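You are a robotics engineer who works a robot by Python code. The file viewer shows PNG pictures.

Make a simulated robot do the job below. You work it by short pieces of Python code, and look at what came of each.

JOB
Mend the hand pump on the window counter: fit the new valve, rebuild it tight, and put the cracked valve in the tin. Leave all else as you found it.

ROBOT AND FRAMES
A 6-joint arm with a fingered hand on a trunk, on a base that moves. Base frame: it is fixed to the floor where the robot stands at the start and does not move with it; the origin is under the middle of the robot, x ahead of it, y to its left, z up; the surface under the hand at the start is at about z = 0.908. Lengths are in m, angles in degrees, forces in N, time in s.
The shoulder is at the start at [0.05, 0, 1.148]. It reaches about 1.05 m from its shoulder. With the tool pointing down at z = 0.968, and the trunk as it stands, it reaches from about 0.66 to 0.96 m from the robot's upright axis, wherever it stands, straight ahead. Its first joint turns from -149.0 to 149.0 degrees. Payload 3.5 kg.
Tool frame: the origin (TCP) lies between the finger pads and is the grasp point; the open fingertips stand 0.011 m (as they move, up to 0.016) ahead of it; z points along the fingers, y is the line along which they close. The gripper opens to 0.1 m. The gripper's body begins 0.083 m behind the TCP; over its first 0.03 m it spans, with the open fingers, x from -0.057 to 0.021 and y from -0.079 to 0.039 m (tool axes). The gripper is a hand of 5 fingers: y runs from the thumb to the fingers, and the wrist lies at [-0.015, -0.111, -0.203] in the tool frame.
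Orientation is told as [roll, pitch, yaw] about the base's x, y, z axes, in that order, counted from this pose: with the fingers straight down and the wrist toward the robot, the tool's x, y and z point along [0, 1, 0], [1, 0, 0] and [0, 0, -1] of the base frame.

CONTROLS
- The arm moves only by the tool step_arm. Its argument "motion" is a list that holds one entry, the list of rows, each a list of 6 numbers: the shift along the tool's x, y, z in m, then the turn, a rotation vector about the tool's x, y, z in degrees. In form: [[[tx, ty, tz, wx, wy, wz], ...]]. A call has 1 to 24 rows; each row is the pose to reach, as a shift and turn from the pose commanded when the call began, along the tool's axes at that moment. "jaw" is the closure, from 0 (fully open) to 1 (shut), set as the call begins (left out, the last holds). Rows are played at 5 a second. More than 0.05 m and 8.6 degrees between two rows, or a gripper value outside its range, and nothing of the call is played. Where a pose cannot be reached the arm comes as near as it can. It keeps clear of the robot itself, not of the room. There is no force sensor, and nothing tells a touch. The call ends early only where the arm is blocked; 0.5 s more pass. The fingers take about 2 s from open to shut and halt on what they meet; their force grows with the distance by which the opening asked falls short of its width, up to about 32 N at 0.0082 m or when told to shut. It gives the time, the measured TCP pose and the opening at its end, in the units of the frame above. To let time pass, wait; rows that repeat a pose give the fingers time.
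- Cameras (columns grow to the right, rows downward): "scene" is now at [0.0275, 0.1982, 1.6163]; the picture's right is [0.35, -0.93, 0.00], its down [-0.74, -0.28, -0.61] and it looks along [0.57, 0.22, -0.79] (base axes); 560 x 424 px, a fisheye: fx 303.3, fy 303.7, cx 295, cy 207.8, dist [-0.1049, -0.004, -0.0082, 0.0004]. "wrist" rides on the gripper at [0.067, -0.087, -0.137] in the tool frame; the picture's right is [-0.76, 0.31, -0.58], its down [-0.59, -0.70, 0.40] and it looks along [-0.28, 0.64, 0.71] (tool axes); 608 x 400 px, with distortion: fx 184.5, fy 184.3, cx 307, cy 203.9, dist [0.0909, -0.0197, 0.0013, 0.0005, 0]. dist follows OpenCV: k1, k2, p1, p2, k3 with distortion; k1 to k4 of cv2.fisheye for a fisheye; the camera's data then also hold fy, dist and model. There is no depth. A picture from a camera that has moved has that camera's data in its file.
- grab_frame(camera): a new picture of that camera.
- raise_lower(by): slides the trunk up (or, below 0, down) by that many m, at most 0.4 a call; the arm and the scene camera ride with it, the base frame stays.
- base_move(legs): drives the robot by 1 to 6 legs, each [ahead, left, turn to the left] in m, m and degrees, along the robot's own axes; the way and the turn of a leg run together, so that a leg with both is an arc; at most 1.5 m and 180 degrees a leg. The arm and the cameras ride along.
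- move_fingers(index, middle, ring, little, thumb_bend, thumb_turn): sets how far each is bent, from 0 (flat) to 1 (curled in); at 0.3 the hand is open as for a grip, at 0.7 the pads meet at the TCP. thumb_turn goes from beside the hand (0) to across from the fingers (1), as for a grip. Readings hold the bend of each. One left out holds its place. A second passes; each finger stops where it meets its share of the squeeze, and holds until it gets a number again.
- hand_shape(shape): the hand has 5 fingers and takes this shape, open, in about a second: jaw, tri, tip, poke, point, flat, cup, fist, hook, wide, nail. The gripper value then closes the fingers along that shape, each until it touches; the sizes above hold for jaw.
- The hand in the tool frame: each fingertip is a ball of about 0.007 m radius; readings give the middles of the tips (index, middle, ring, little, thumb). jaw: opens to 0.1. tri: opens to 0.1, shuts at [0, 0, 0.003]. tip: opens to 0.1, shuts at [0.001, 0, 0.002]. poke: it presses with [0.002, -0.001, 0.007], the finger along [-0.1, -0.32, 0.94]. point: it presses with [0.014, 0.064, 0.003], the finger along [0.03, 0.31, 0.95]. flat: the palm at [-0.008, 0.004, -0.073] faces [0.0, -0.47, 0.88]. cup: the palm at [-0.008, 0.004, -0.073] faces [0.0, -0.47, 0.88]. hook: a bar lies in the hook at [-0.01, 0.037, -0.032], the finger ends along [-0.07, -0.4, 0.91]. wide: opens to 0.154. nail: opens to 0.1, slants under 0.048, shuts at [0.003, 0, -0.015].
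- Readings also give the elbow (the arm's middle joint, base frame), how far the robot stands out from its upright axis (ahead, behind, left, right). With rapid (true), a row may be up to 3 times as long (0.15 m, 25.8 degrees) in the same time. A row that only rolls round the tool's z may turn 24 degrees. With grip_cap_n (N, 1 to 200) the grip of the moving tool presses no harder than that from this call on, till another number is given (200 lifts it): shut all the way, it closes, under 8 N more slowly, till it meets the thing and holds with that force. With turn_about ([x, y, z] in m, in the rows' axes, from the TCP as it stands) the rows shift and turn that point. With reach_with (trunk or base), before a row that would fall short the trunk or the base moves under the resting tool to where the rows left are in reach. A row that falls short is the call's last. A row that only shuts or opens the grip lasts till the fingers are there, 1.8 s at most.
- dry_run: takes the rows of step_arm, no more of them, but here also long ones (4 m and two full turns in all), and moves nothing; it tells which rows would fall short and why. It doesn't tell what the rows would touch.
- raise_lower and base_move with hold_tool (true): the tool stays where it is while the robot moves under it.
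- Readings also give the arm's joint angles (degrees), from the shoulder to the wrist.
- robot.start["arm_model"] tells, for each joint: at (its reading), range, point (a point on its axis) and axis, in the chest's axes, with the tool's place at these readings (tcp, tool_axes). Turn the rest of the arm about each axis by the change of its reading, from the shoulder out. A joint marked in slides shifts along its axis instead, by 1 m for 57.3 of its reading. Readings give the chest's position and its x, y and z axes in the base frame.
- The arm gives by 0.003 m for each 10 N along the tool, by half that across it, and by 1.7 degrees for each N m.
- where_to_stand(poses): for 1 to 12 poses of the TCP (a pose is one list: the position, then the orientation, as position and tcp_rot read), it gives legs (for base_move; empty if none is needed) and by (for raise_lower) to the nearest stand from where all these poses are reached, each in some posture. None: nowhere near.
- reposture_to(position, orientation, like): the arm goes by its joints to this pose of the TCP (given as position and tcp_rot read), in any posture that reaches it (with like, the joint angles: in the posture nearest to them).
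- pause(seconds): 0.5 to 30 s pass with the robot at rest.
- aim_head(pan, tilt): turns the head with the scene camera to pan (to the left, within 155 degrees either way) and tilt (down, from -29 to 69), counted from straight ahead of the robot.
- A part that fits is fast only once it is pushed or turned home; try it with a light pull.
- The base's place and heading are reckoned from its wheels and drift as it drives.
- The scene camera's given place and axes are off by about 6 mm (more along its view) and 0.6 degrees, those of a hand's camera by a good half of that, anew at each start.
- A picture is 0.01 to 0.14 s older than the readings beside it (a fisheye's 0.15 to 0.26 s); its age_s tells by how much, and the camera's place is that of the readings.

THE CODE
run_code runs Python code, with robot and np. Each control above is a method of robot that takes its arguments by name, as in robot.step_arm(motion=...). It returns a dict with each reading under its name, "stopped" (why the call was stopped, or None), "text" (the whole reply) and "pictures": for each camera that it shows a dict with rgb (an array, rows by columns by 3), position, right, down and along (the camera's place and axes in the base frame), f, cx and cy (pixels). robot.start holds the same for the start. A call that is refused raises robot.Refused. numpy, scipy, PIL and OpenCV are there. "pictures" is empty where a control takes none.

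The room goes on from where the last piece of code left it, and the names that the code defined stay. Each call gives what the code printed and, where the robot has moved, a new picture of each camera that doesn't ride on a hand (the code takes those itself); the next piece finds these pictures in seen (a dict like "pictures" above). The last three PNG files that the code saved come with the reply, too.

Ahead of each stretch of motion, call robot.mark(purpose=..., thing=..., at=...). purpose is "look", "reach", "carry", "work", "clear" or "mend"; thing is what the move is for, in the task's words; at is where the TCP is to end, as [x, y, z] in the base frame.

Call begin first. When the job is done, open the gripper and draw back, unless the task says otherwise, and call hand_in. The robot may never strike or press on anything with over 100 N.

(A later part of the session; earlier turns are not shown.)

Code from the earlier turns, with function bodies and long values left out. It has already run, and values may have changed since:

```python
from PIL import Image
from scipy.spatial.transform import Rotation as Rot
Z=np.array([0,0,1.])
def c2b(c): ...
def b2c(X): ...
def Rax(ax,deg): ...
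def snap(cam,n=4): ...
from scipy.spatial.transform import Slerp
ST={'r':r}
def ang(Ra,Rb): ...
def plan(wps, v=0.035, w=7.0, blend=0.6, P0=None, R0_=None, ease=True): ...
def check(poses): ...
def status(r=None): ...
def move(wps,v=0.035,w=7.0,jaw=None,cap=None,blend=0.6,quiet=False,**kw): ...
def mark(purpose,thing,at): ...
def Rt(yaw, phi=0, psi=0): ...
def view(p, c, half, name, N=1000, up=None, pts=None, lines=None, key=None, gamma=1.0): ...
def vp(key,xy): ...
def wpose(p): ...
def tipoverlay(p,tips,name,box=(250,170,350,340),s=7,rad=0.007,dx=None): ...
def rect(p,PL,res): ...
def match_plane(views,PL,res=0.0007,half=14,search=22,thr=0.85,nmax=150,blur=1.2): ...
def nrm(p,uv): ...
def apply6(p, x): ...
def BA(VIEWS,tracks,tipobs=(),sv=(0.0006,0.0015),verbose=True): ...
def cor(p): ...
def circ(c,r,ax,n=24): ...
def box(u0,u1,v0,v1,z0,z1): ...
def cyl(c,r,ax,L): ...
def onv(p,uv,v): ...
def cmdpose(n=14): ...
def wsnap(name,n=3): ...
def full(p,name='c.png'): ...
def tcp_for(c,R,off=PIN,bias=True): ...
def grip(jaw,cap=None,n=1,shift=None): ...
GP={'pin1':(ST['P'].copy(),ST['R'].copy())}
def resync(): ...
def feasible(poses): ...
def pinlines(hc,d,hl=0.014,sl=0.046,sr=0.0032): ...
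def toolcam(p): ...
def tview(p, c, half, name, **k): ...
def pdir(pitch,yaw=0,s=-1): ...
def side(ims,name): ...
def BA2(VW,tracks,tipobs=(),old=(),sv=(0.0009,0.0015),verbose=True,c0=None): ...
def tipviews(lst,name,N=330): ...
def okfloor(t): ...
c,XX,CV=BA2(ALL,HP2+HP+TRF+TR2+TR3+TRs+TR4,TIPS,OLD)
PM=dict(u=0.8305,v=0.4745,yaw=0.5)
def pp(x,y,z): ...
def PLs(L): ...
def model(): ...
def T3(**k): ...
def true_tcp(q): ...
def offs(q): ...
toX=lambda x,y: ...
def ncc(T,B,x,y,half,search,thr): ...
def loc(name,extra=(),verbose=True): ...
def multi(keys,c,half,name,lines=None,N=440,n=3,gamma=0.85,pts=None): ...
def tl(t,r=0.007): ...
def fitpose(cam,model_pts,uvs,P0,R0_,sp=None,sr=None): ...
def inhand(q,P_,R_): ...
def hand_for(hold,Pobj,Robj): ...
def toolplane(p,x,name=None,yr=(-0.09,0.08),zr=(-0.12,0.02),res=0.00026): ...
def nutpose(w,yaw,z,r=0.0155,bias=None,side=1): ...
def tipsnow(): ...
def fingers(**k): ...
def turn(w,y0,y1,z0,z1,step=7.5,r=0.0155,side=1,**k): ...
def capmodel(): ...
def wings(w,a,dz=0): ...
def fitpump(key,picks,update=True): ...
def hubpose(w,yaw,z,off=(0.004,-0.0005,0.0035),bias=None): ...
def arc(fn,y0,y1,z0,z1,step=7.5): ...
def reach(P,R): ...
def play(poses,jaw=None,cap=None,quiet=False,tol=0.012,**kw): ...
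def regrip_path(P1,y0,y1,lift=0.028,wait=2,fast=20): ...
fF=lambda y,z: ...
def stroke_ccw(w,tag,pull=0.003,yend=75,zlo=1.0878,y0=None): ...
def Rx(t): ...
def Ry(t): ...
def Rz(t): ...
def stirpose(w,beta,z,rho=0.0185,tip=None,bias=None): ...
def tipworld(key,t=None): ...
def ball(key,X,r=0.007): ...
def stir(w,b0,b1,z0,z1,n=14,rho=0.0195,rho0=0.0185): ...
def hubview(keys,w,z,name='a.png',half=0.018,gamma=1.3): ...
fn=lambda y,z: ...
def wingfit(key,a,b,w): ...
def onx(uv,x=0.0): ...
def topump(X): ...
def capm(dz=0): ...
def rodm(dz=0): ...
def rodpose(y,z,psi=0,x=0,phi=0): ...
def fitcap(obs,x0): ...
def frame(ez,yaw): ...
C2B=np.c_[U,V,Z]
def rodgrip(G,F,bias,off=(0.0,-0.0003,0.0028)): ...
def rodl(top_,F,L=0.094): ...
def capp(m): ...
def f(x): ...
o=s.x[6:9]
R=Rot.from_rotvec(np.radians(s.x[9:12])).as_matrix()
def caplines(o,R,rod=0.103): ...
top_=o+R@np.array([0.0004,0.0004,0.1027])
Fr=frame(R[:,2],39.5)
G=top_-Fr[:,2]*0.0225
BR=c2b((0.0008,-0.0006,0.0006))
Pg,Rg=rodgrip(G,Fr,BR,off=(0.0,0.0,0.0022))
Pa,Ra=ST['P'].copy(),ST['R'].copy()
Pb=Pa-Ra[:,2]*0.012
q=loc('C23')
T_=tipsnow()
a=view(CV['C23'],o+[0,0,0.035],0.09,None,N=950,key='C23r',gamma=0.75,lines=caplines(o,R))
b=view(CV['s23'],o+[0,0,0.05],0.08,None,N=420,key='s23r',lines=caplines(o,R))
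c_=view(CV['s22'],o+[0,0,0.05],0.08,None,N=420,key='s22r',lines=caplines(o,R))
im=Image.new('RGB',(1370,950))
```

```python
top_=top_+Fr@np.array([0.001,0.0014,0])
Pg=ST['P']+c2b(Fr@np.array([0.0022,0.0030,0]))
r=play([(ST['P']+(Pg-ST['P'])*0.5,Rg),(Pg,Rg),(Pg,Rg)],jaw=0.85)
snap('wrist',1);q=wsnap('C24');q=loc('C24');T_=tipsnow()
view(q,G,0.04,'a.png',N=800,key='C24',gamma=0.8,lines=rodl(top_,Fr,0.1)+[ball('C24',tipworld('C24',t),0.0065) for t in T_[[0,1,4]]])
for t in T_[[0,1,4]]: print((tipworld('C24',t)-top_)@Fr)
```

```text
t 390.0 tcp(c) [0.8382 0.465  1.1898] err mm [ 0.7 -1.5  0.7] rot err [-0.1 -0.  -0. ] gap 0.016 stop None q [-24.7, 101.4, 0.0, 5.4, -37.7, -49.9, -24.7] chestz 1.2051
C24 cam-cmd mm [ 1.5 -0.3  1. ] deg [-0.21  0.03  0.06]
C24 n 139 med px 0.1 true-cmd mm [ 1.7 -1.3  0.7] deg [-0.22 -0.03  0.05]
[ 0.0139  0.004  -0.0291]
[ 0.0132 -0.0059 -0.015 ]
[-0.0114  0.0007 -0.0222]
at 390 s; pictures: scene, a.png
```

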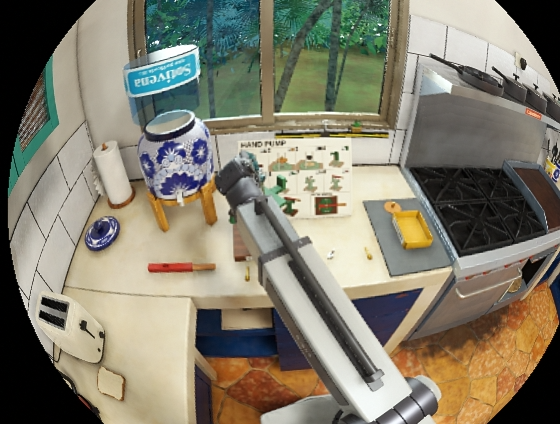

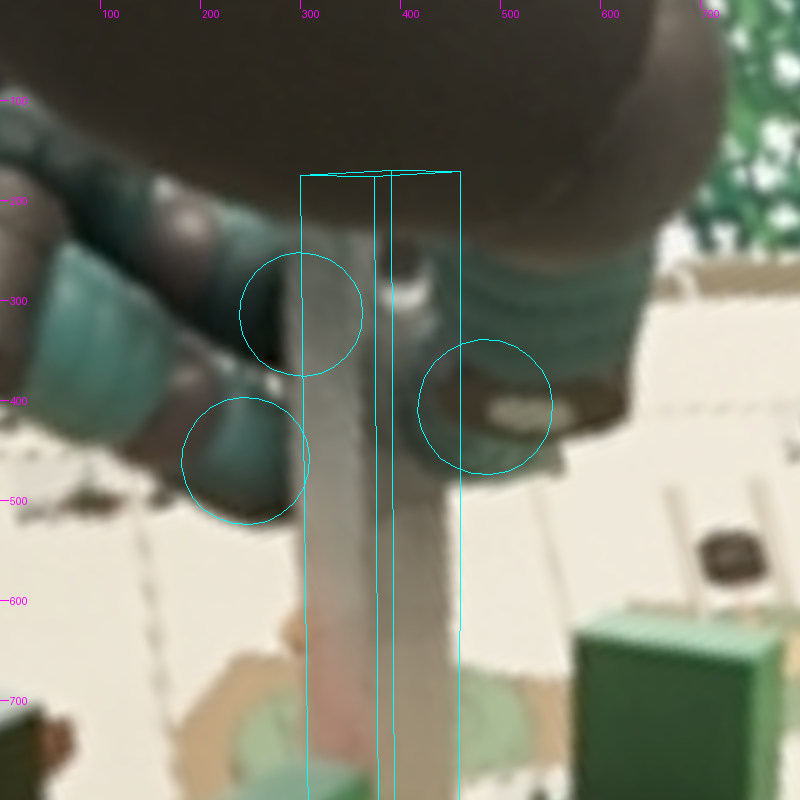

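```python
Pg=ST['P']+c2b(Fr@np.array([-0.0003,0.0008,0]))
r=play([(Pg,Rg)]*4,jaw=1.0,cap=200);print(r['fingertips'],r['bend'])
snap('wrist',1);q=wsnap('C25');q=loc('C25');T_=tipsnow()
view(q,G,0.04,'a.png',N=800,key='C25',gamma=0.8,lines=rodl(top_,Fr,0.1)+[ball('C25',tipworld('C25',t),0.0065) for t in T_[[0,1,4]]])
for t in T_[[0,1,4]]: print((tipworld('C25',t)-top_)@Fr)
```

```text
t 391.8 tcp(c) [0.8371 0.4653 1.1893] err mm [ 0.3 -1.7  0.2] rot err [-0.1 -0.  -0. ] gap 0.0029 stop None q [-24.8, 101.4, 0.0, 5.3, -37.7, -49.9, -24.7] chestz 1.2051
[[0.0071, 0.0089, 0.0026], [-0.0091, 0.0091, 0.0029], [-0.0229, -0.0192, -0.0476], [-0.0311, -0.0173, -0.056], [-0.0008, -0.0077, 0.0017]] [0.69, 0.69, 0.97, 1.0, 0.69, 1.0]
C25 cam-cmd mm [0.  0.3 0.5] deg [-0.16  0.06  0.16]
C25 n 145 med px 0.1 true-cmd mm [ 0.8 -1.3  0.4] deg [-0.22 -0.02  0.15]
[ 0.0096  0.0047 -0.0284]
[ 0.0097 -0.0047 -0.0153]
[-0.0076  0.0018 -0.0226]
at 392 s; pictures: scene, a.png
```

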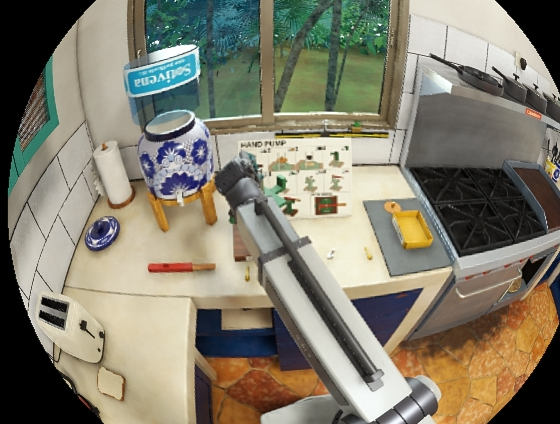

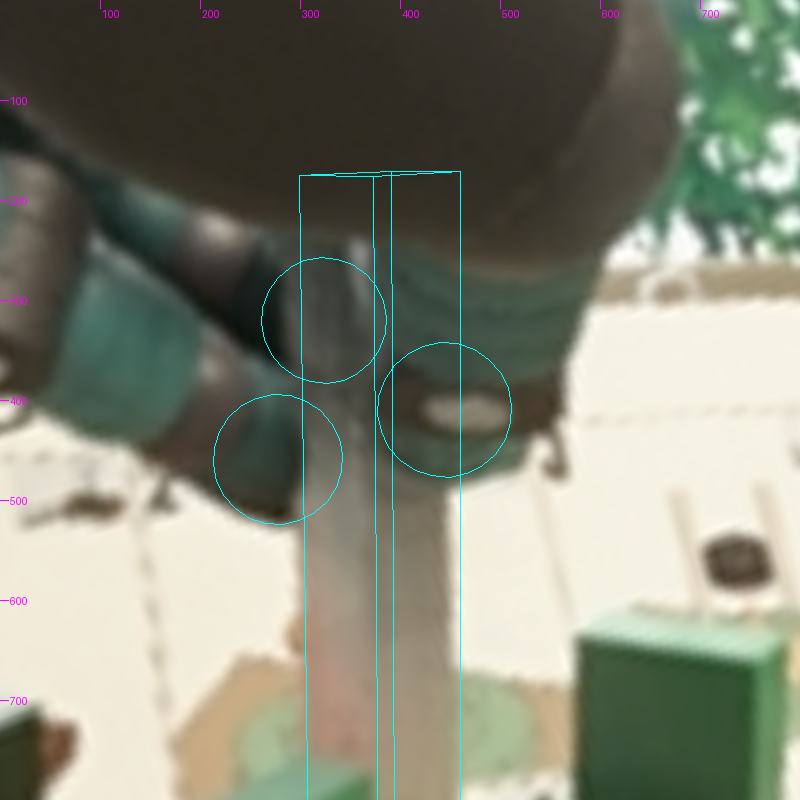

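```python
Pa,Ra=ST['P'].copy(),ST['R'].copy();GP['pair_up']=(Pa.copy(),Ra.copy())
mark('carry','piston with the cap on it, off the barrel',Pa+Z*0.02)
r=play([(Pa+Z*d,Ra) for d in (0.001,0.003,0.005,0.007,0.008,0.008,0.008)]);print(r['fingertips'],r['bend'])
snap('wrist',2);wsnap('C26');loc('C26')
view(CV['C26'],o+[0,0,0.025],0.095,'a.png',N=1000,key='C26',gamma=0.75,lines=caplines(o+[0,0,0.004],R))
```

```text
t 393.3 tcp(c) [0.8388 0.465  1.1931] err mm [ 2.  -1.9 -4. ] rot err [-0.1 -0.  -0. ] gap 0.002 stop None q [-24.6, 102.0, 0.0, 5.4, -37.3, -50.3, -25.2] chestz 1.2059
[[0.0078, 0.0096, 0.0024], [-0.0073, 0.0078, 0.0031], [-0.0238, -0.0183, -0.0546], [-0.0318, -0.0173, -0.0629], [0.002, -0.008, 0.0018]] [0.69, 0.7, 1.0, 1.0, 0.69, 1.0]
C26 cam-cmd mm [ 2.7 -1.2 -3.5] deg [-0.12  0.08  0.13]
C26 n 168 med px 0.12 true-cmd mm [ 3.  -2.5 -3.4] deg [-0.26  0.03  0.15]
at 393 s; pictures: scene, a.png
```

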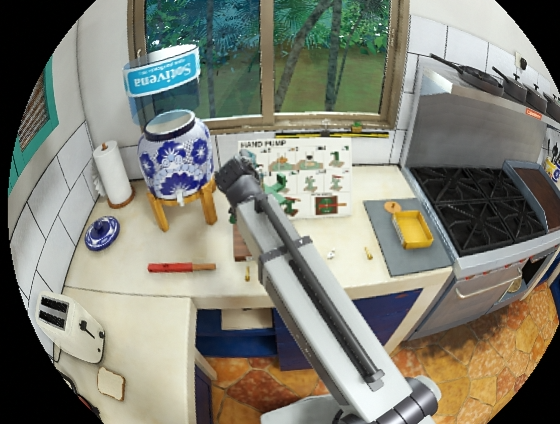

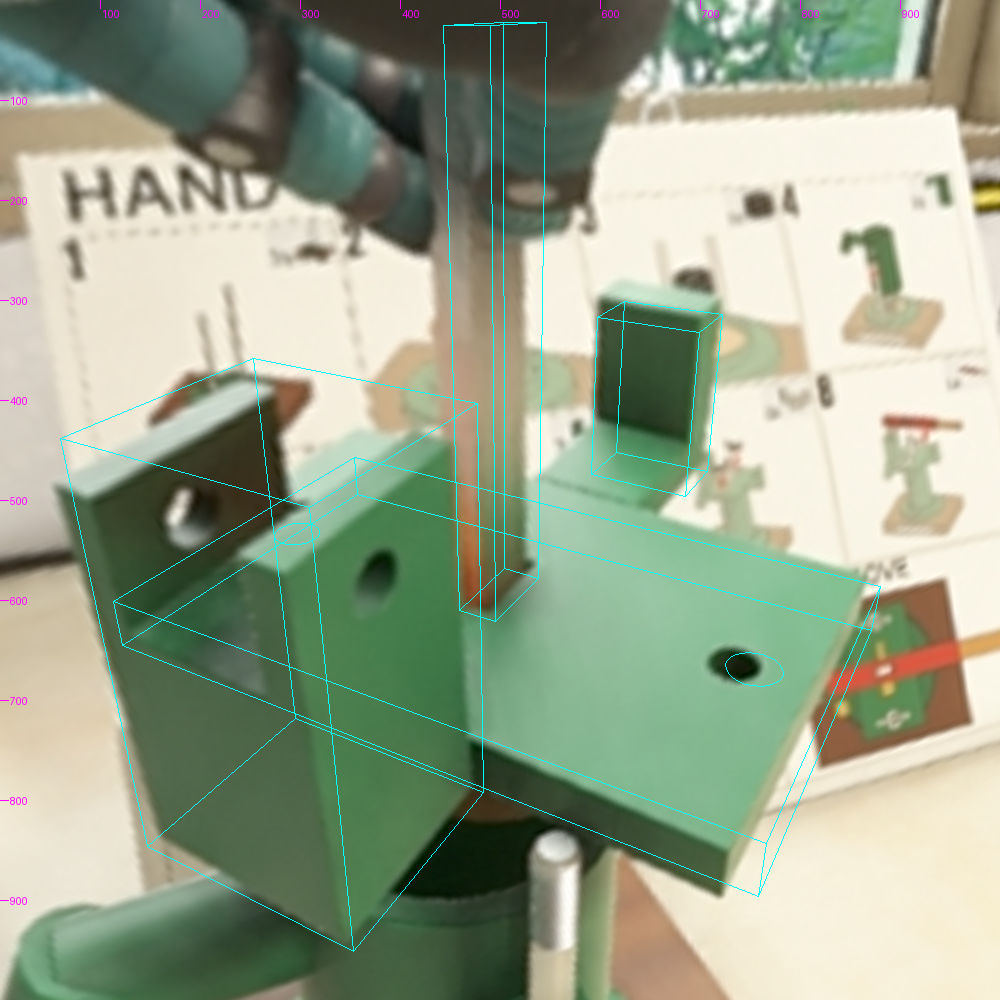

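```python
Pa=ST['P'].copy()
r=play([(Pa+Z*d,Ra) for d in (0.002,0.006,0.011,0.015,0.017)]);print(r['fingertips'],r['bend'])
snap('wrist',2);wsnap('C27');loc('C27')
ims=[tview(CV[k],np.array([0.06,0,0.045]),0.10,None,N=660,key=k+'t',gamma=0.75) for k in ('C26','C27')];side(ims,'a.png')
view(CV['C27'],o+[0,0,0.03],0.10,'b.png',N=1000,key='C27',gamma=0.7)
```

```text
t 395.3 tcp(c) [0.8379 0.4666 1.2126] err mm [ 1.1 -0.3 -1.5] rot err [-0.1 -0.  -0. ] gap 0.0021 stop None q [-24.8, 103.9, 0.0, 5.7, -36.6, -51.9, -26.5] chestz 1.2059
[[0.0078, 0.0096, 0.0024], [-0.0106, 0.0081, 0.0031], [-0.0238, -0.0183, -0.0546], [-0.0318, -0.0173, -0.0629], [0.0011, -0.0083, 0.002]] [0.69, 0.7, 1.0, 1.0, 0.69, 1.0]
C27 cam-cmd mm [ 2.6  2.4 -0.4] deg [-0.11  0.1   0.16]
C27 n 174 med px 0.11 true-cmd mm [ 2.8 -0.3 -0.2] deg [-0.24  0.05  0.07]
at 395 s; pictures: scene, a.png, b.png
```

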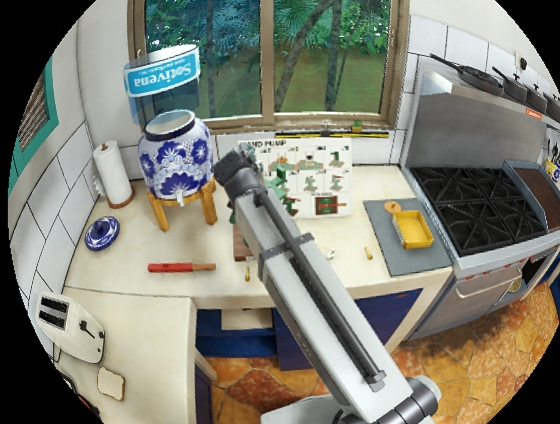

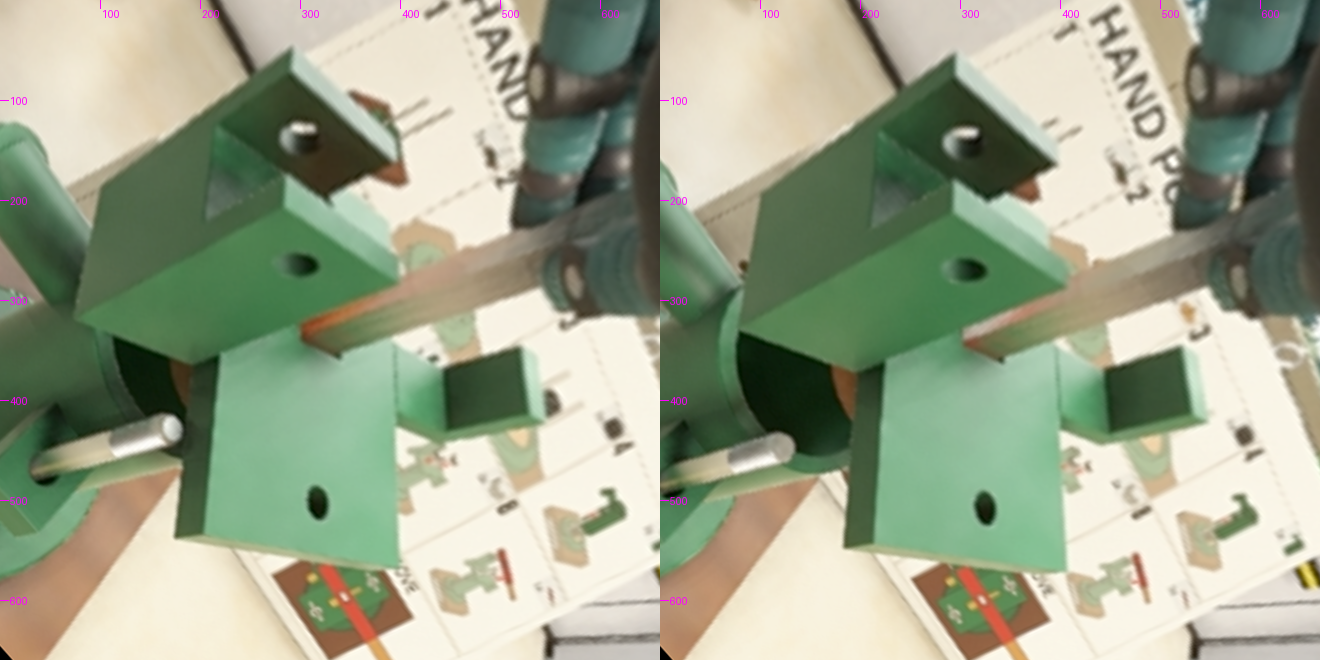

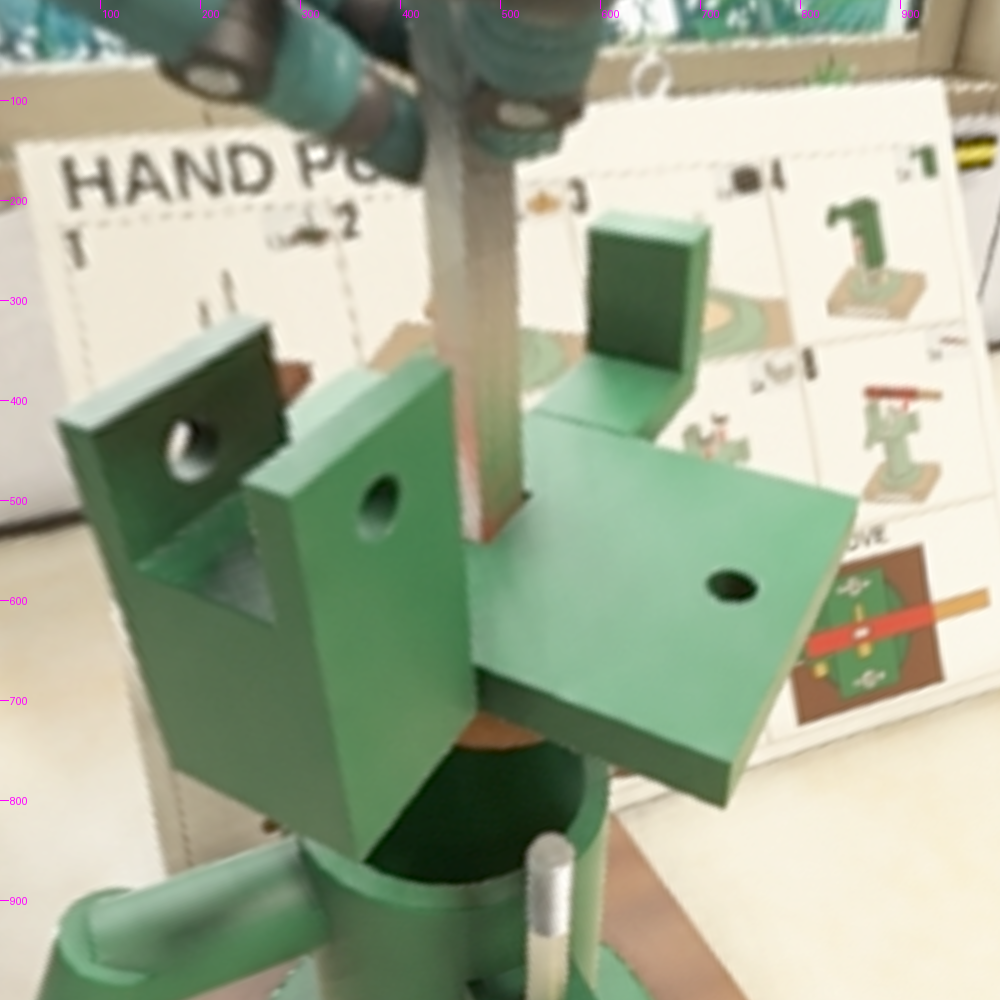

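```python
o,R=fitcap([('C27',n,xy) for n,xy in dict(FR=(858,498),FL=(730,763),FLb=(722,807),hF=(732,586),kFo=(288,498),kBo=(58,421),kFob=(361,860),kBob=(172,767),kFi=(450,368),pBi=(589,230)).items()],[0.84,0.46,1.13,-5,0,40])
P_,R_=true_tcp(CV['C27']);oh=R_.T@(c2b(o)-P_);Rh=R_.T@C2B@R;print(oh,R[:,2]);GP['pair_inhand']=(oh,Rh)
def pist(o,R,r=0.0295,t=0.0295): return [[o+R@np.array(x) for x in circ((0,0,z),r,(0,0,1),40)] for z in (-0.0105,-0.0105-t)]
view(CV['C27'],pp(0,0,1.085),0.06,'a.png',N=1000,key='C27b',gamma=0.6,lines=pist(o,R)+[circ(pp(0,0,1.068),r_,(0,0,1),48) for r_ in (0.031,0.036)])
```

```text
o [0.8457 0.4589 1.1305] pump [ 0.005  -0.0148  1.1305] rpy [-4.7 -0.2 36.9] res [-0.4, 0.0, 0.6, 0.1, 0.1, 0.5, -0.4, -0.4, 0.0, 0.0, -0.1, -0.1, -0.0, -0.7, -0.0, 0.3, -0.3, 0.1, 0.5, -0.0]
[0.0625 0.0007 0.056 ] [-0.0525  0.064   0.9966]
at 395 s; pictures: a.png
```

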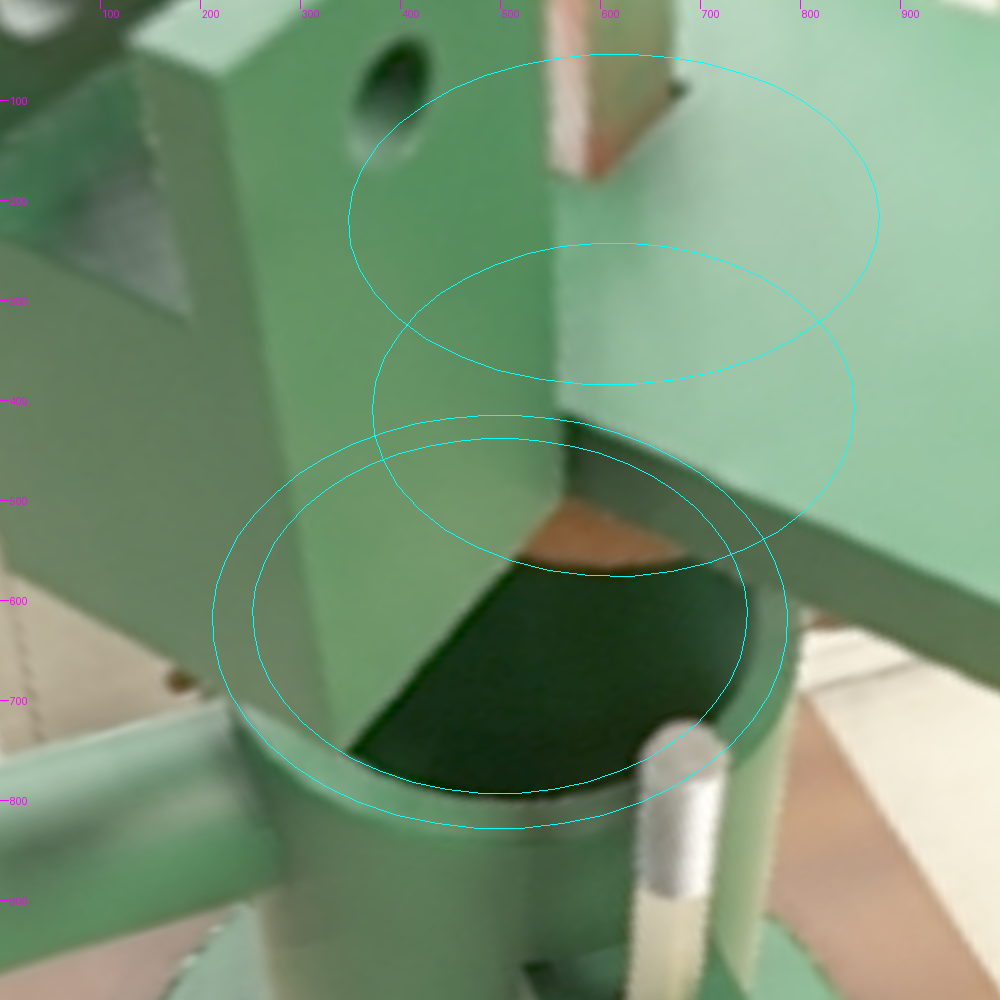

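```python
def turned(P,R_,about,dyaw,to):
    Q=Rax(Z,dyaw);return c2b(to)+Q@(P-c2b(about)),Q@R_
Pa,Ra=ST['P'].copy(),ST['R'].copy()
PAIR=np.array([0.850,0.212])
w=[turned(Pa,Ra,o,dy,np.array(t))+(v_,) for dy,t,v_ in [(-3,(0.845,0.43,1.136),0.015),(-16,(0.846,0.33,1.13),0.028),(-30,(0.85,0.24,1.05),0.028),(-34.5,(0.85,0.213,0.985),0.022),(-34.5,(0.85,0.212,0.952),0.01)]]
mark('carry','piston with the cap on it, to the counter',w[-1][0]-Z*0.01)
ps=plan(w,blend=1.0);print(check(ps));r=play(ps);print(r['fingertips'])
snap('wrist',2);wsnap('C28');loc('C28')
P_,R_=true_tcp(CV['C28']);o=b2c(P_+R_@oh);R=C2B.T@R_@Rh;print(o)
view(CV['C28'],o+[0,0,0.01],0.10,'a.png',N=1000,key='C28',gamma=0.75,lines=caplines(o,R)+pist(o,R))
```

```text
rows 19; pan -24..-9 lift 86..104 slide 5.3..6.4 r4 -58..-37 pitch -57..-52 r6 -26..6
t 399.6 tcp(c) [0.8475 0.2236 1.0349] err mm [ 0.3 -0.1 -0.6] rot err [-0.1 -0.3 -0. ] gap 0.0017 stop None q [-8.8, 86.1, 0.0, 6.4, -58.2, -53.4, 6.0] chestz 1.2043
[[0.0081, 0.0072, 0.0017], [-0.0075, 0.0092, 0.0034], [-0.0238, -0.0183, -0.0546], [-0.0318, -0.0173, -0.0629], [-0.0026, -0.0085, 0.0025]]
C28 cam-cmd mm [1.9 1.3 1.2] deg [-0.04 -0.27  0.11]
C28 n 120 med px 0.18 true-cmd mm [ 1.2 -0.5  0.4] deg [-0.09 -0.19  0.08]
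[0.8497 0.2135 0.9526]
at 400 s; pictures: scene, a.png
```

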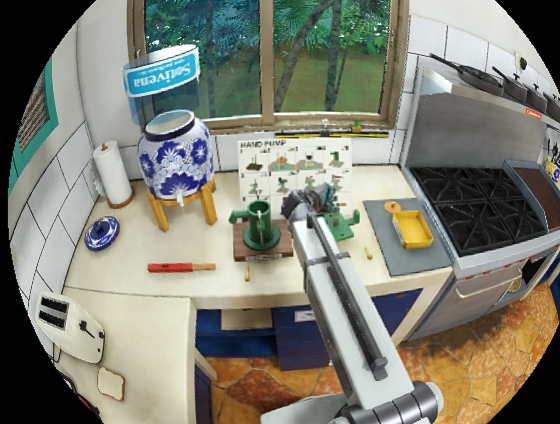

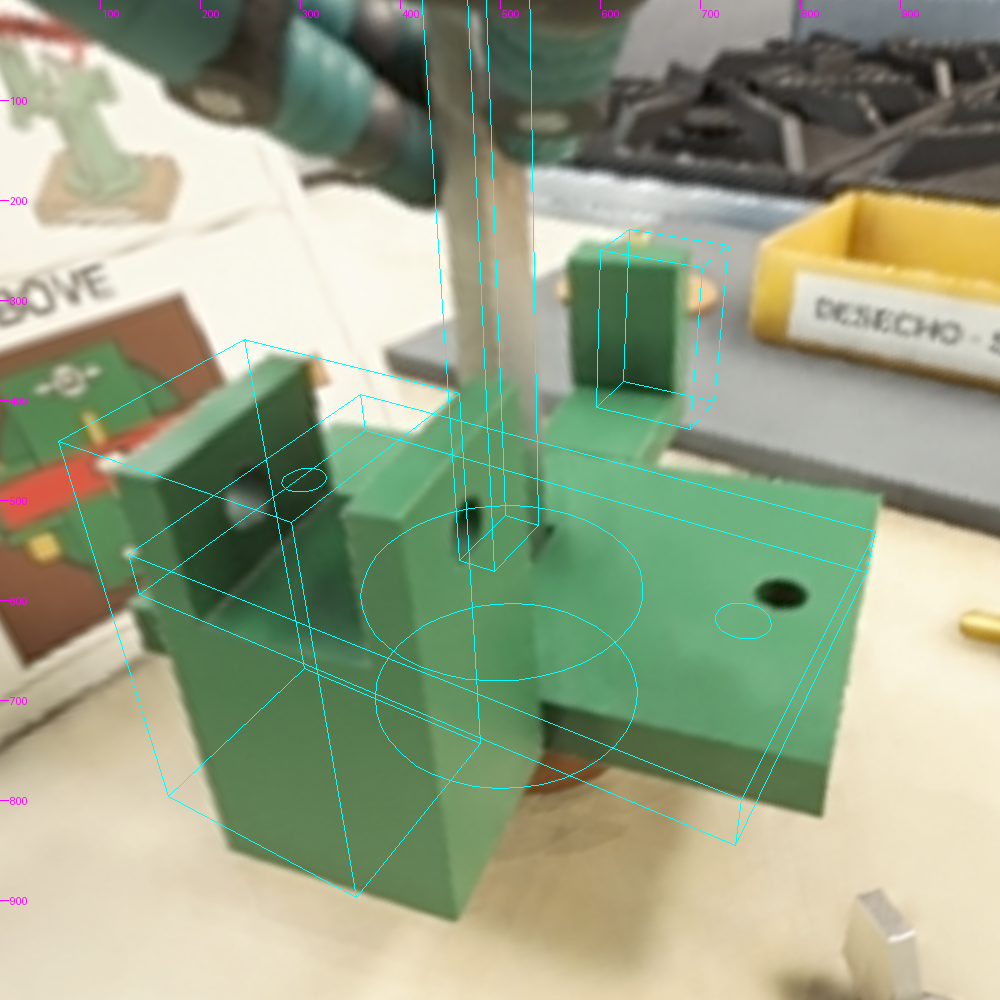

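```python
o,R=fitcap([('C28',n,xy) for n,xy in dict(FR=(883,494),FL=(828,762),FLb=(822,815),hF=(781,594),kFo=(402,520),kBo=(117,474),kFob=(458,920),kBob=(230,849),kFi=(517,380),pBi=(568,258)).items()],[0.85,0.21,0.95,-5,0,14])
P_,R_=true_tcp(CV['C28']);tilt=np.arccos(R[2,2]);low=o[2]-0.0395*R[2,2]-0.030*np.sin(tilt);gap=low-0.9035
bot=o-R[:,2]*0.0395;Gt=o+R[:,2]*0.081;lat=np.r_[(bot-Gt)[:2],0];print(gap,lat,np.degrees(tilt))
Pa,Ra=ST['P'].copy(),ST['R'].copy()
ps=[(Pa-Z*gap*0.45,Ra),(Pa-Z*gap*0.85,Ra),(Pa-Z*(gap+0.0008),Ra)]+[(Pa-Z*(gap+0.0008+0.030*np.sin(tilt)*k)+c2b(lat)*k,Ra) for k in (0.25,0.55,0.85,1.0)]
r=play(ps);print(r['fingertips'])
snap('wrist',2);wsnap('C29');loc('C29')
view(CV['C29'],o+[0,0,0.01],0.10,'a.png',N=1000,key='C29',gamma=0.75)
```

```text
o [0.8447 0.2138 0.9528] pump [-0.006  -0.2596  0.9528] rpy [-3.9  2.9 10.5] res [-0.4, -0.7, -0.5, 0.4, 0.6, 0.4, -0.0, -0.1, 0.2, -0.5, 0.4, -0.1, -0.1, -0.0, 0.1, 0.4, -0.8, 0.0, 0.3, 0.2]
0.007427364770874689 [-0.0045 -0.0091  0.    ] 4.84384670092788
t 401.3 tcp(c) [0.8432 0.2138 1.0264] err mm [ 0.5 -0.7  1.6] rot err [ 0.1 -0.  -0. ] gap 0.0 stop None q [-7.9, 85.3, 0.0, 6.2, -58.1, -52.4, 6.0] chestz 1.2044
[[0.011, 0.0074, 0.0019], [-0.0082, 0.0086, 0.0032], [-0.0238, -0.0183, -0.0546], [-0.0318, -0.0173, -0.0629], [-0.0016, -0.0082, 0.0028]]
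C29 cam-cmd mm [2.9 0.1 1.7] deg [0.12 0.01 0.13]
C29 n 115 med px 0.18 true-cmd mm [ 1.4 -0.6  2.6] deg [0.09 0.05 0.06]
at 401 s; pictures: scene, a.png
```

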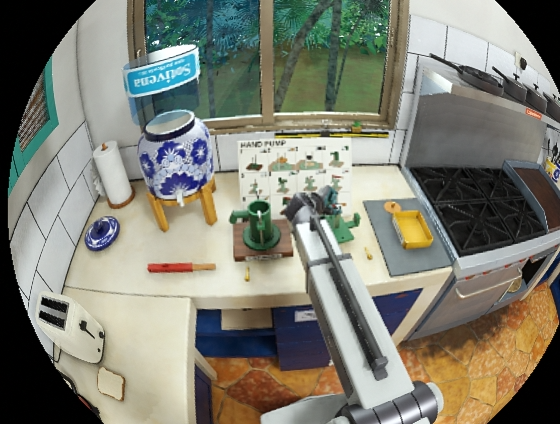

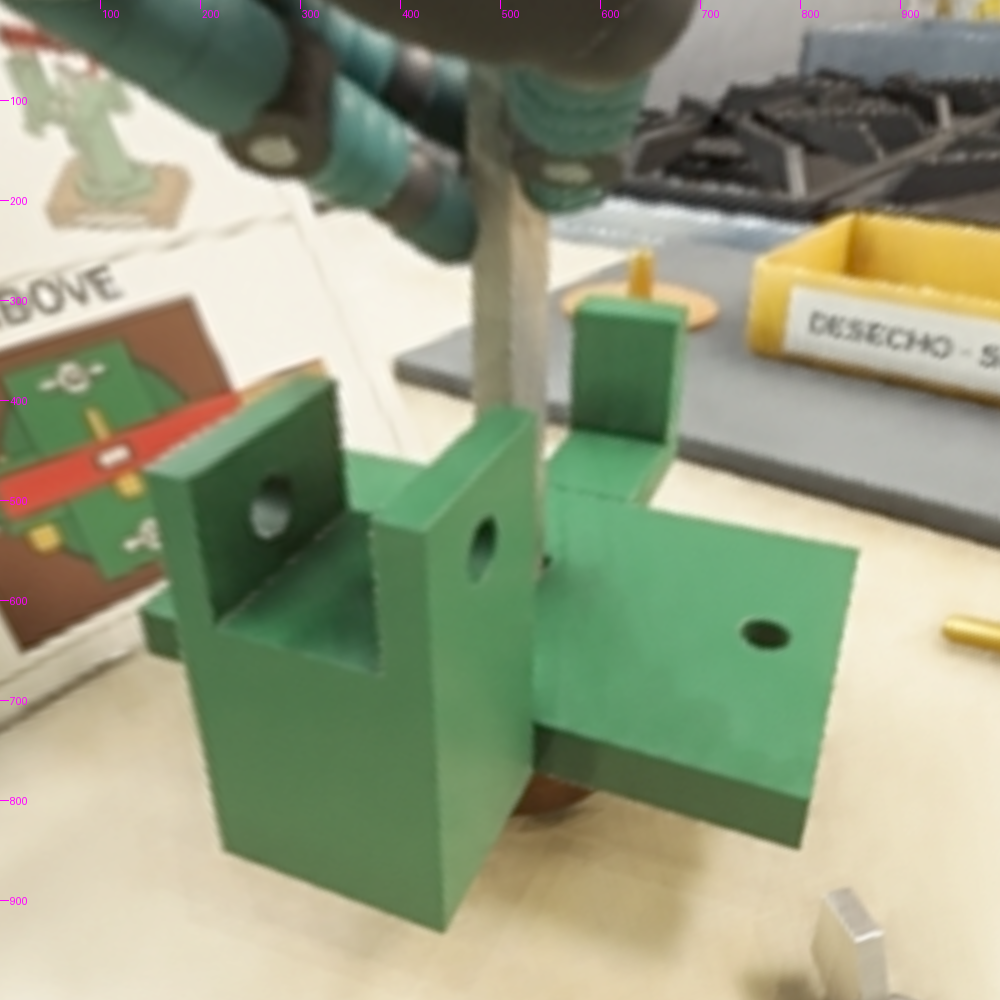

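```python
o,R=fitcap([('C29',n,xy) for n,xy in dict(FR=(860,550),FL=(809,798),FLb=(800,848),hF=(765,634),kFo=(425,534),kBo=(145,466),kFob=(445,932),kBob=(223,849),kFi=(535,415),pBi=(574,310)).items()],[0.85,0.21,0.95,0,0,12])
if R[2,2]>np.cos(np.radians(1.6)):
    Pa,Ra=ST['P'].copy(),ST['R'].copy();GP['pair_down']=(Pa.copy(),Ra.copy())
    mark('clear','piston rod',Pa-Ra[:,2]*0.05)
    play([(Pa+Z*0.001,Ra)]*3,jaw=0.68,quiet=True)
    r=move([(Pa-Ra[:,2]*0.03,Ra,0.012)],quiet=True)
    wsnap('C30');loc('C30')
    view(CV['C30'],o+[0,0,0.03],0.10,'a.png',N=900,key='C30',gamma=0.75,lines=caplines(o,R))
    CV['s30']=cor(snap('scene',8));view(CV['s30'],pp(0,0.02,1.0),0.13,'b.png',N=900,key='s30')
```

```text
o [0.8429 0.2105 0.9431] pump [-0.008  -0.2629  0.9431] rpy [-0.7  0.  11.6] res [-0.0, -0.3, -0.2, 0.2, 0.3, 0.0, -0.4, -0.3, 0.7, -0.1, -0.9, 0.0, 0.1, -0.3, -0.2, 0.0, 0.1, 0.5, 0.5, 0.4]
C30 cam-cmd mm [ 2.5  1.  -0.3] deg [0.07 0.08 0.11]
C30 n 141 med px 0.23 true-cmd mm [1.  0.  0.5] deg [0.   0.02 0.06]
at 404 s; pictures: scene, a.png, b.png
```

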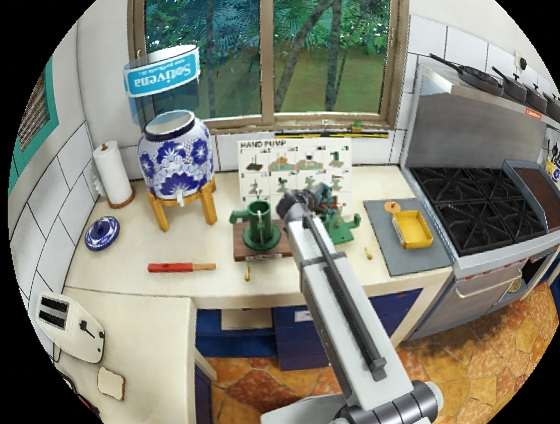

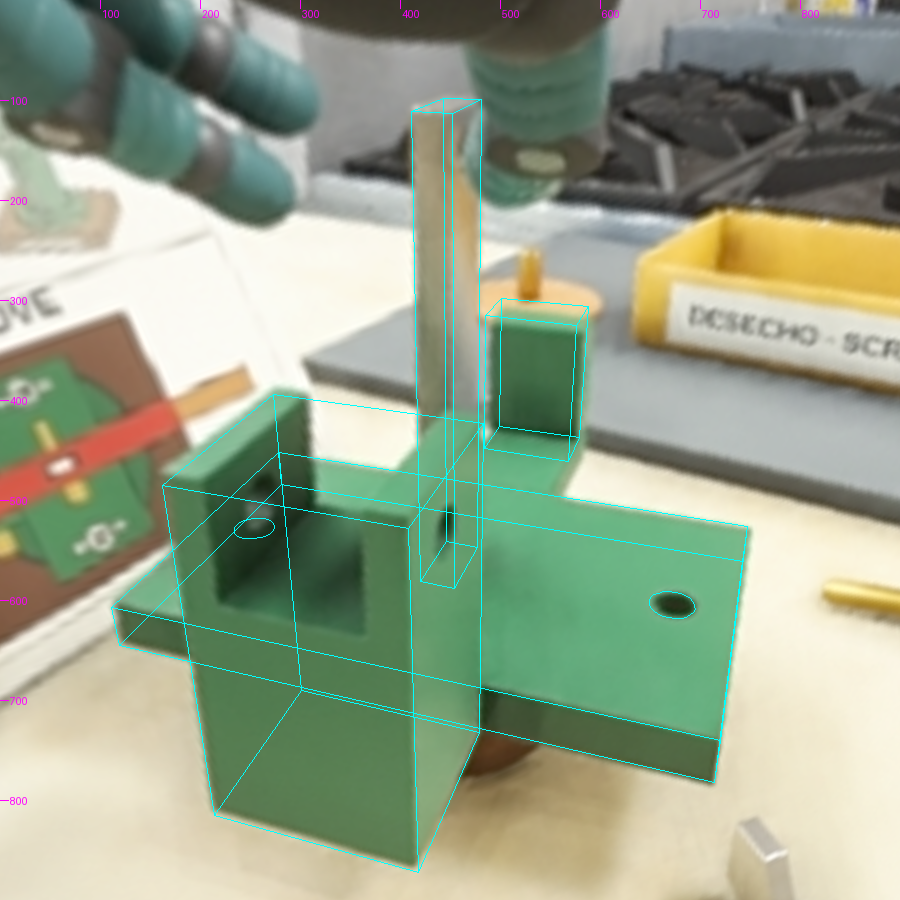

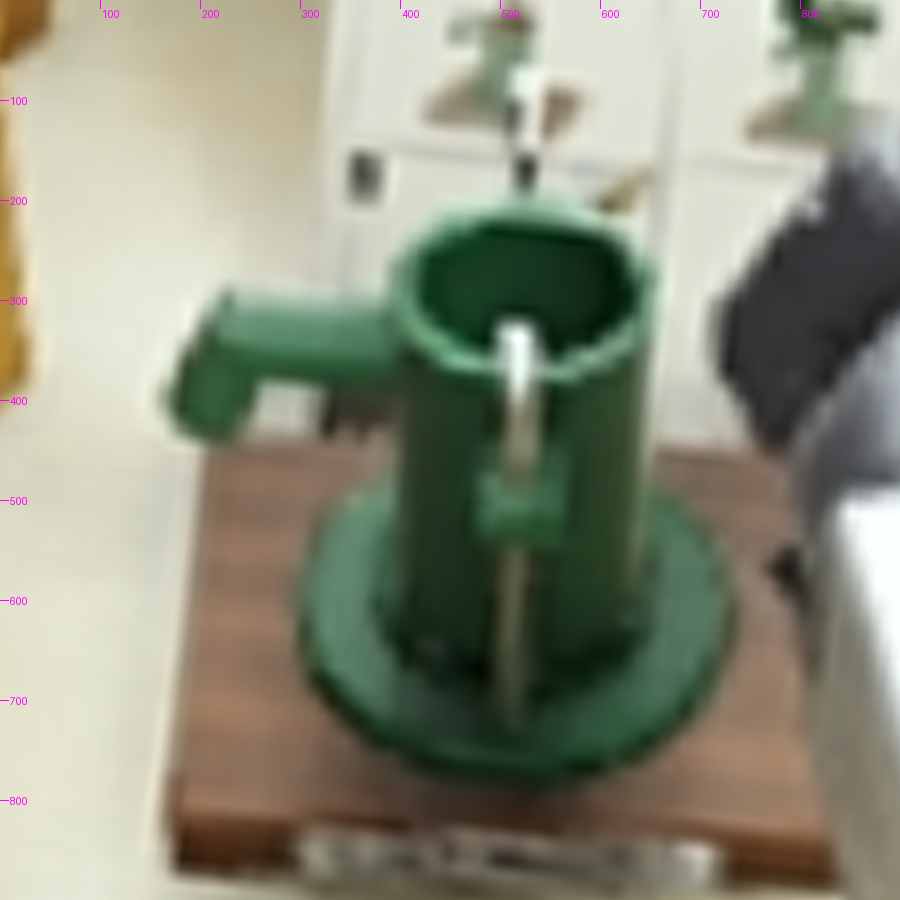

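```python
PAIRPOSE=(o.copy(),R.copy())
def barl(zs=1.047,zl=1.046,rs=0.011):
    L=[circ((0,0,1.068),r_,(0,0,1),48) for r_ in (0.0315,0.037)]+[circ((0,y,zs),rs,(0,1,0)) for y in (0.036,0.086)]+[[(x,0.036,zs+z),(x,0.086,zs+z)] for x,z in ((rs,0),(-rs,0),(0,rs),(0,-rs))]
    for s_ in (1,-1): L+=box(s_*0.036,s_*0.065,-0.012,0.012,zl-0.012,zl)
    return L+[circ((0,0,0.9405),r_,(0,0,1),48) for r_ in (0.037,0.042,0.066)]
ims=[view(CV[k],pp(-0.015,0.03,1.02),h,None,N=660,key=k+'b',gamma=0.65,lines=PLs(barl())) for k,h in (('C27',0.085),('s30',0.1),('C22',0.085),('C18',0.085))]
im=Image.new('RGB',(1320,1320))
for i,x_ in enumerate(ims): im.paste(x_,(660*(i%2),660*(i//2)))
im.save('a.png')
```

```text
at 404 s; pictures: a.png
```

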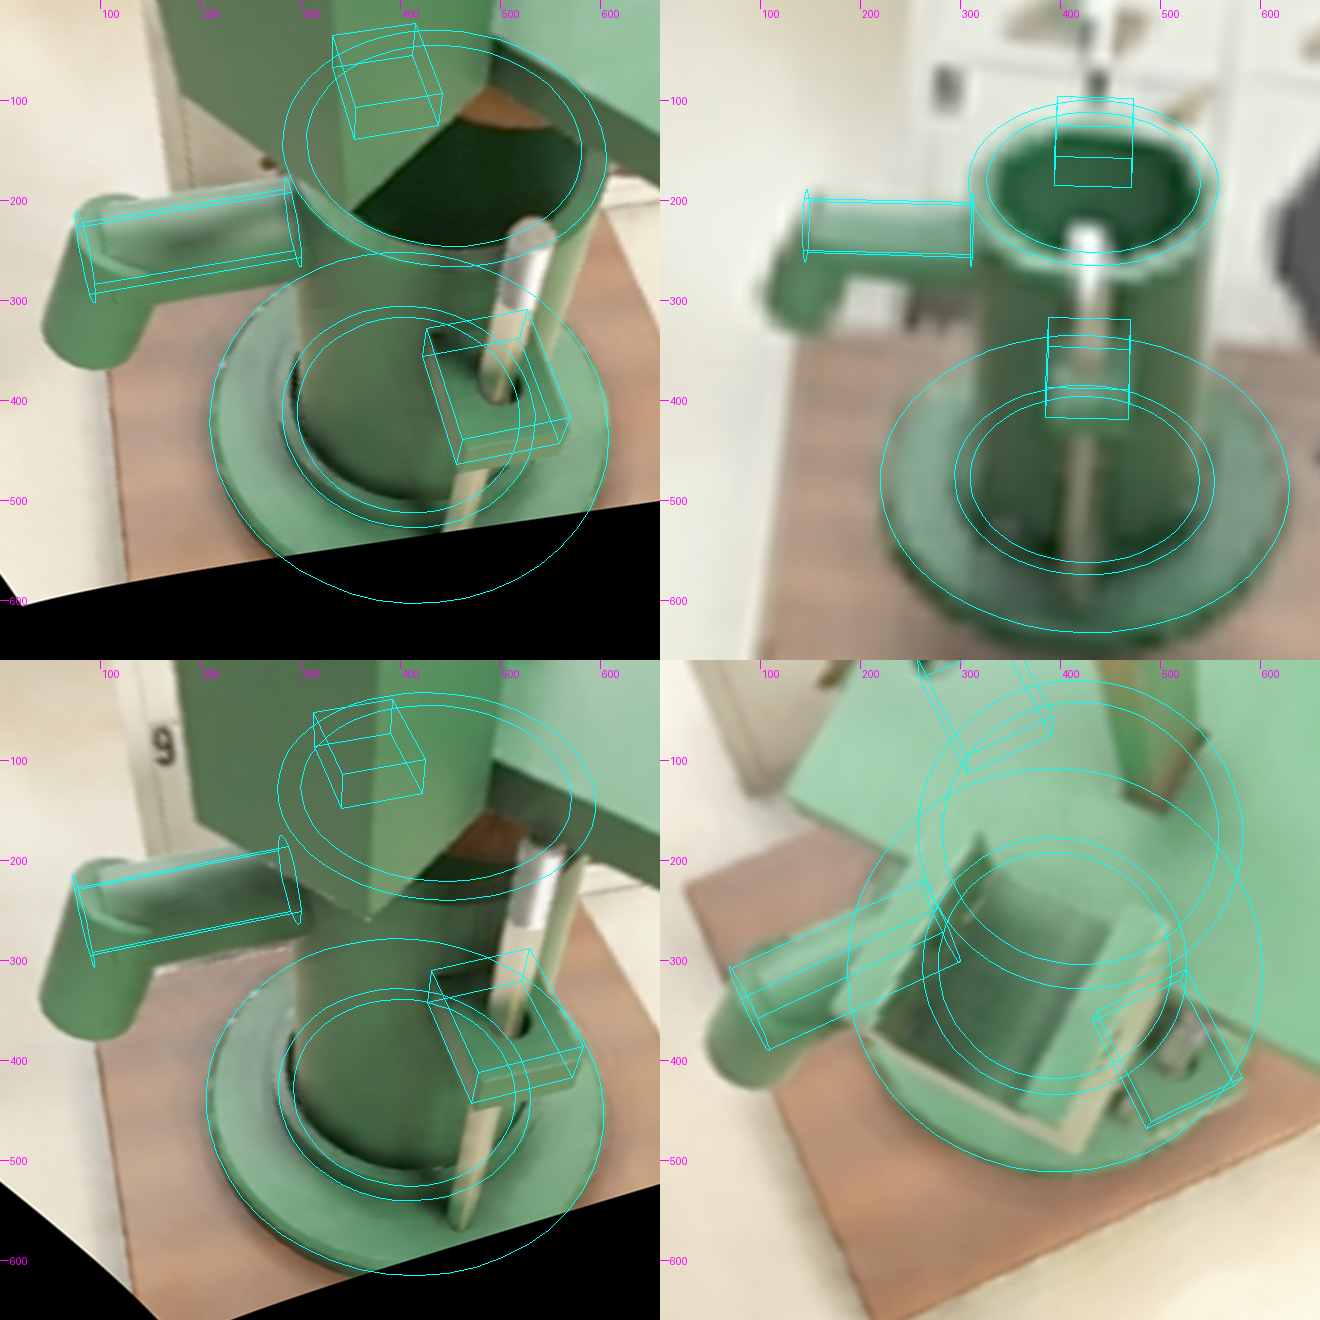

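```python
Rbar=Rt(-58+PM['yaw']);BB=c2b((0.001,-0.0012,0.001))
def barpose(x,y,z,R_=None,bias=None):
    R_=Rbar if R_ is None else R_;return c2b(pp(x,y,z))-R_@np.array([-0.005,-0.0005,0.003])-(BB if bias is None else bias),R_
Pb,_=barpose(0,0,1.054)
mark('reach','pump barrel',Pb)
Pa,Ra=ST['P'].copy(),ST['R'].copy();sl=Slerp([0,1],Rot.from_matrix([Ra,Rbar]))
ps=plan([(Pa+c2b((0,0.025,0.04)),sl(0.08).as_matrix(),0.03),(c2b((0.84,0.37,1.135)),sl(0.6).as_matrix(),0.035),(Pb+Z*0.075,Rbar,0.03)],w=8)
print(check(ps));play(ps,quiet=True)
r=robot.hand_shape(shape='jaw');ST['r']=r
r=move([(Pb+Z*0.03,Rbar,0.014)],jaw=0.03,cap=200)
snap('wrist',1);q=wsnap('B1');q=loc('B1');T_=tipsnow()
for t in T_: print(topump(tipworld('B1',t)))
view(q,pp(0,0.015,1.06),0.085,'a.png',N=1000,key='B1',gamma=0.7,lines=PLs(barl(1.045,1.044,0.0115))+[ball('B1',tipworld('B1',t)) for t in T_])
```

```text
rows 12; pan -24..-11 lift 88..101 slide 6.3..12.4 r4 -57..-36 pitch -92..-57 r6 7..75
t 409.4 tcp(c) [0.8433 0.4779 1.0869] err mm [-0.1  0.8  0.9] rot err [ 0.1 -0.1 -0.1] gap 0.0976 stop None q [-24.2, 96.9, 0.0, 12.1, -36.2, -88.9, 77.2] chestz 1.2058
B1 cam-cmd mm [ 1.2 -1.7 -0.1] deg [-0.14 -0.23  0.17]
B1 n 325 med px 0.15 true-cmd mm [ 1.  -0.8  0.7] deg [-0.19 -0.17  0.  ]
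[ 0.0389 -0.04    1.0869]
[ 0.0254 -0.0511  1.0829]
[ 0.0107 -0.0595  1.0869]
[-0.0031 -0.0652  1.1069]
[-0.0245  0.0497  1.0835]
at 409 s; pictures: scene, a.png
```

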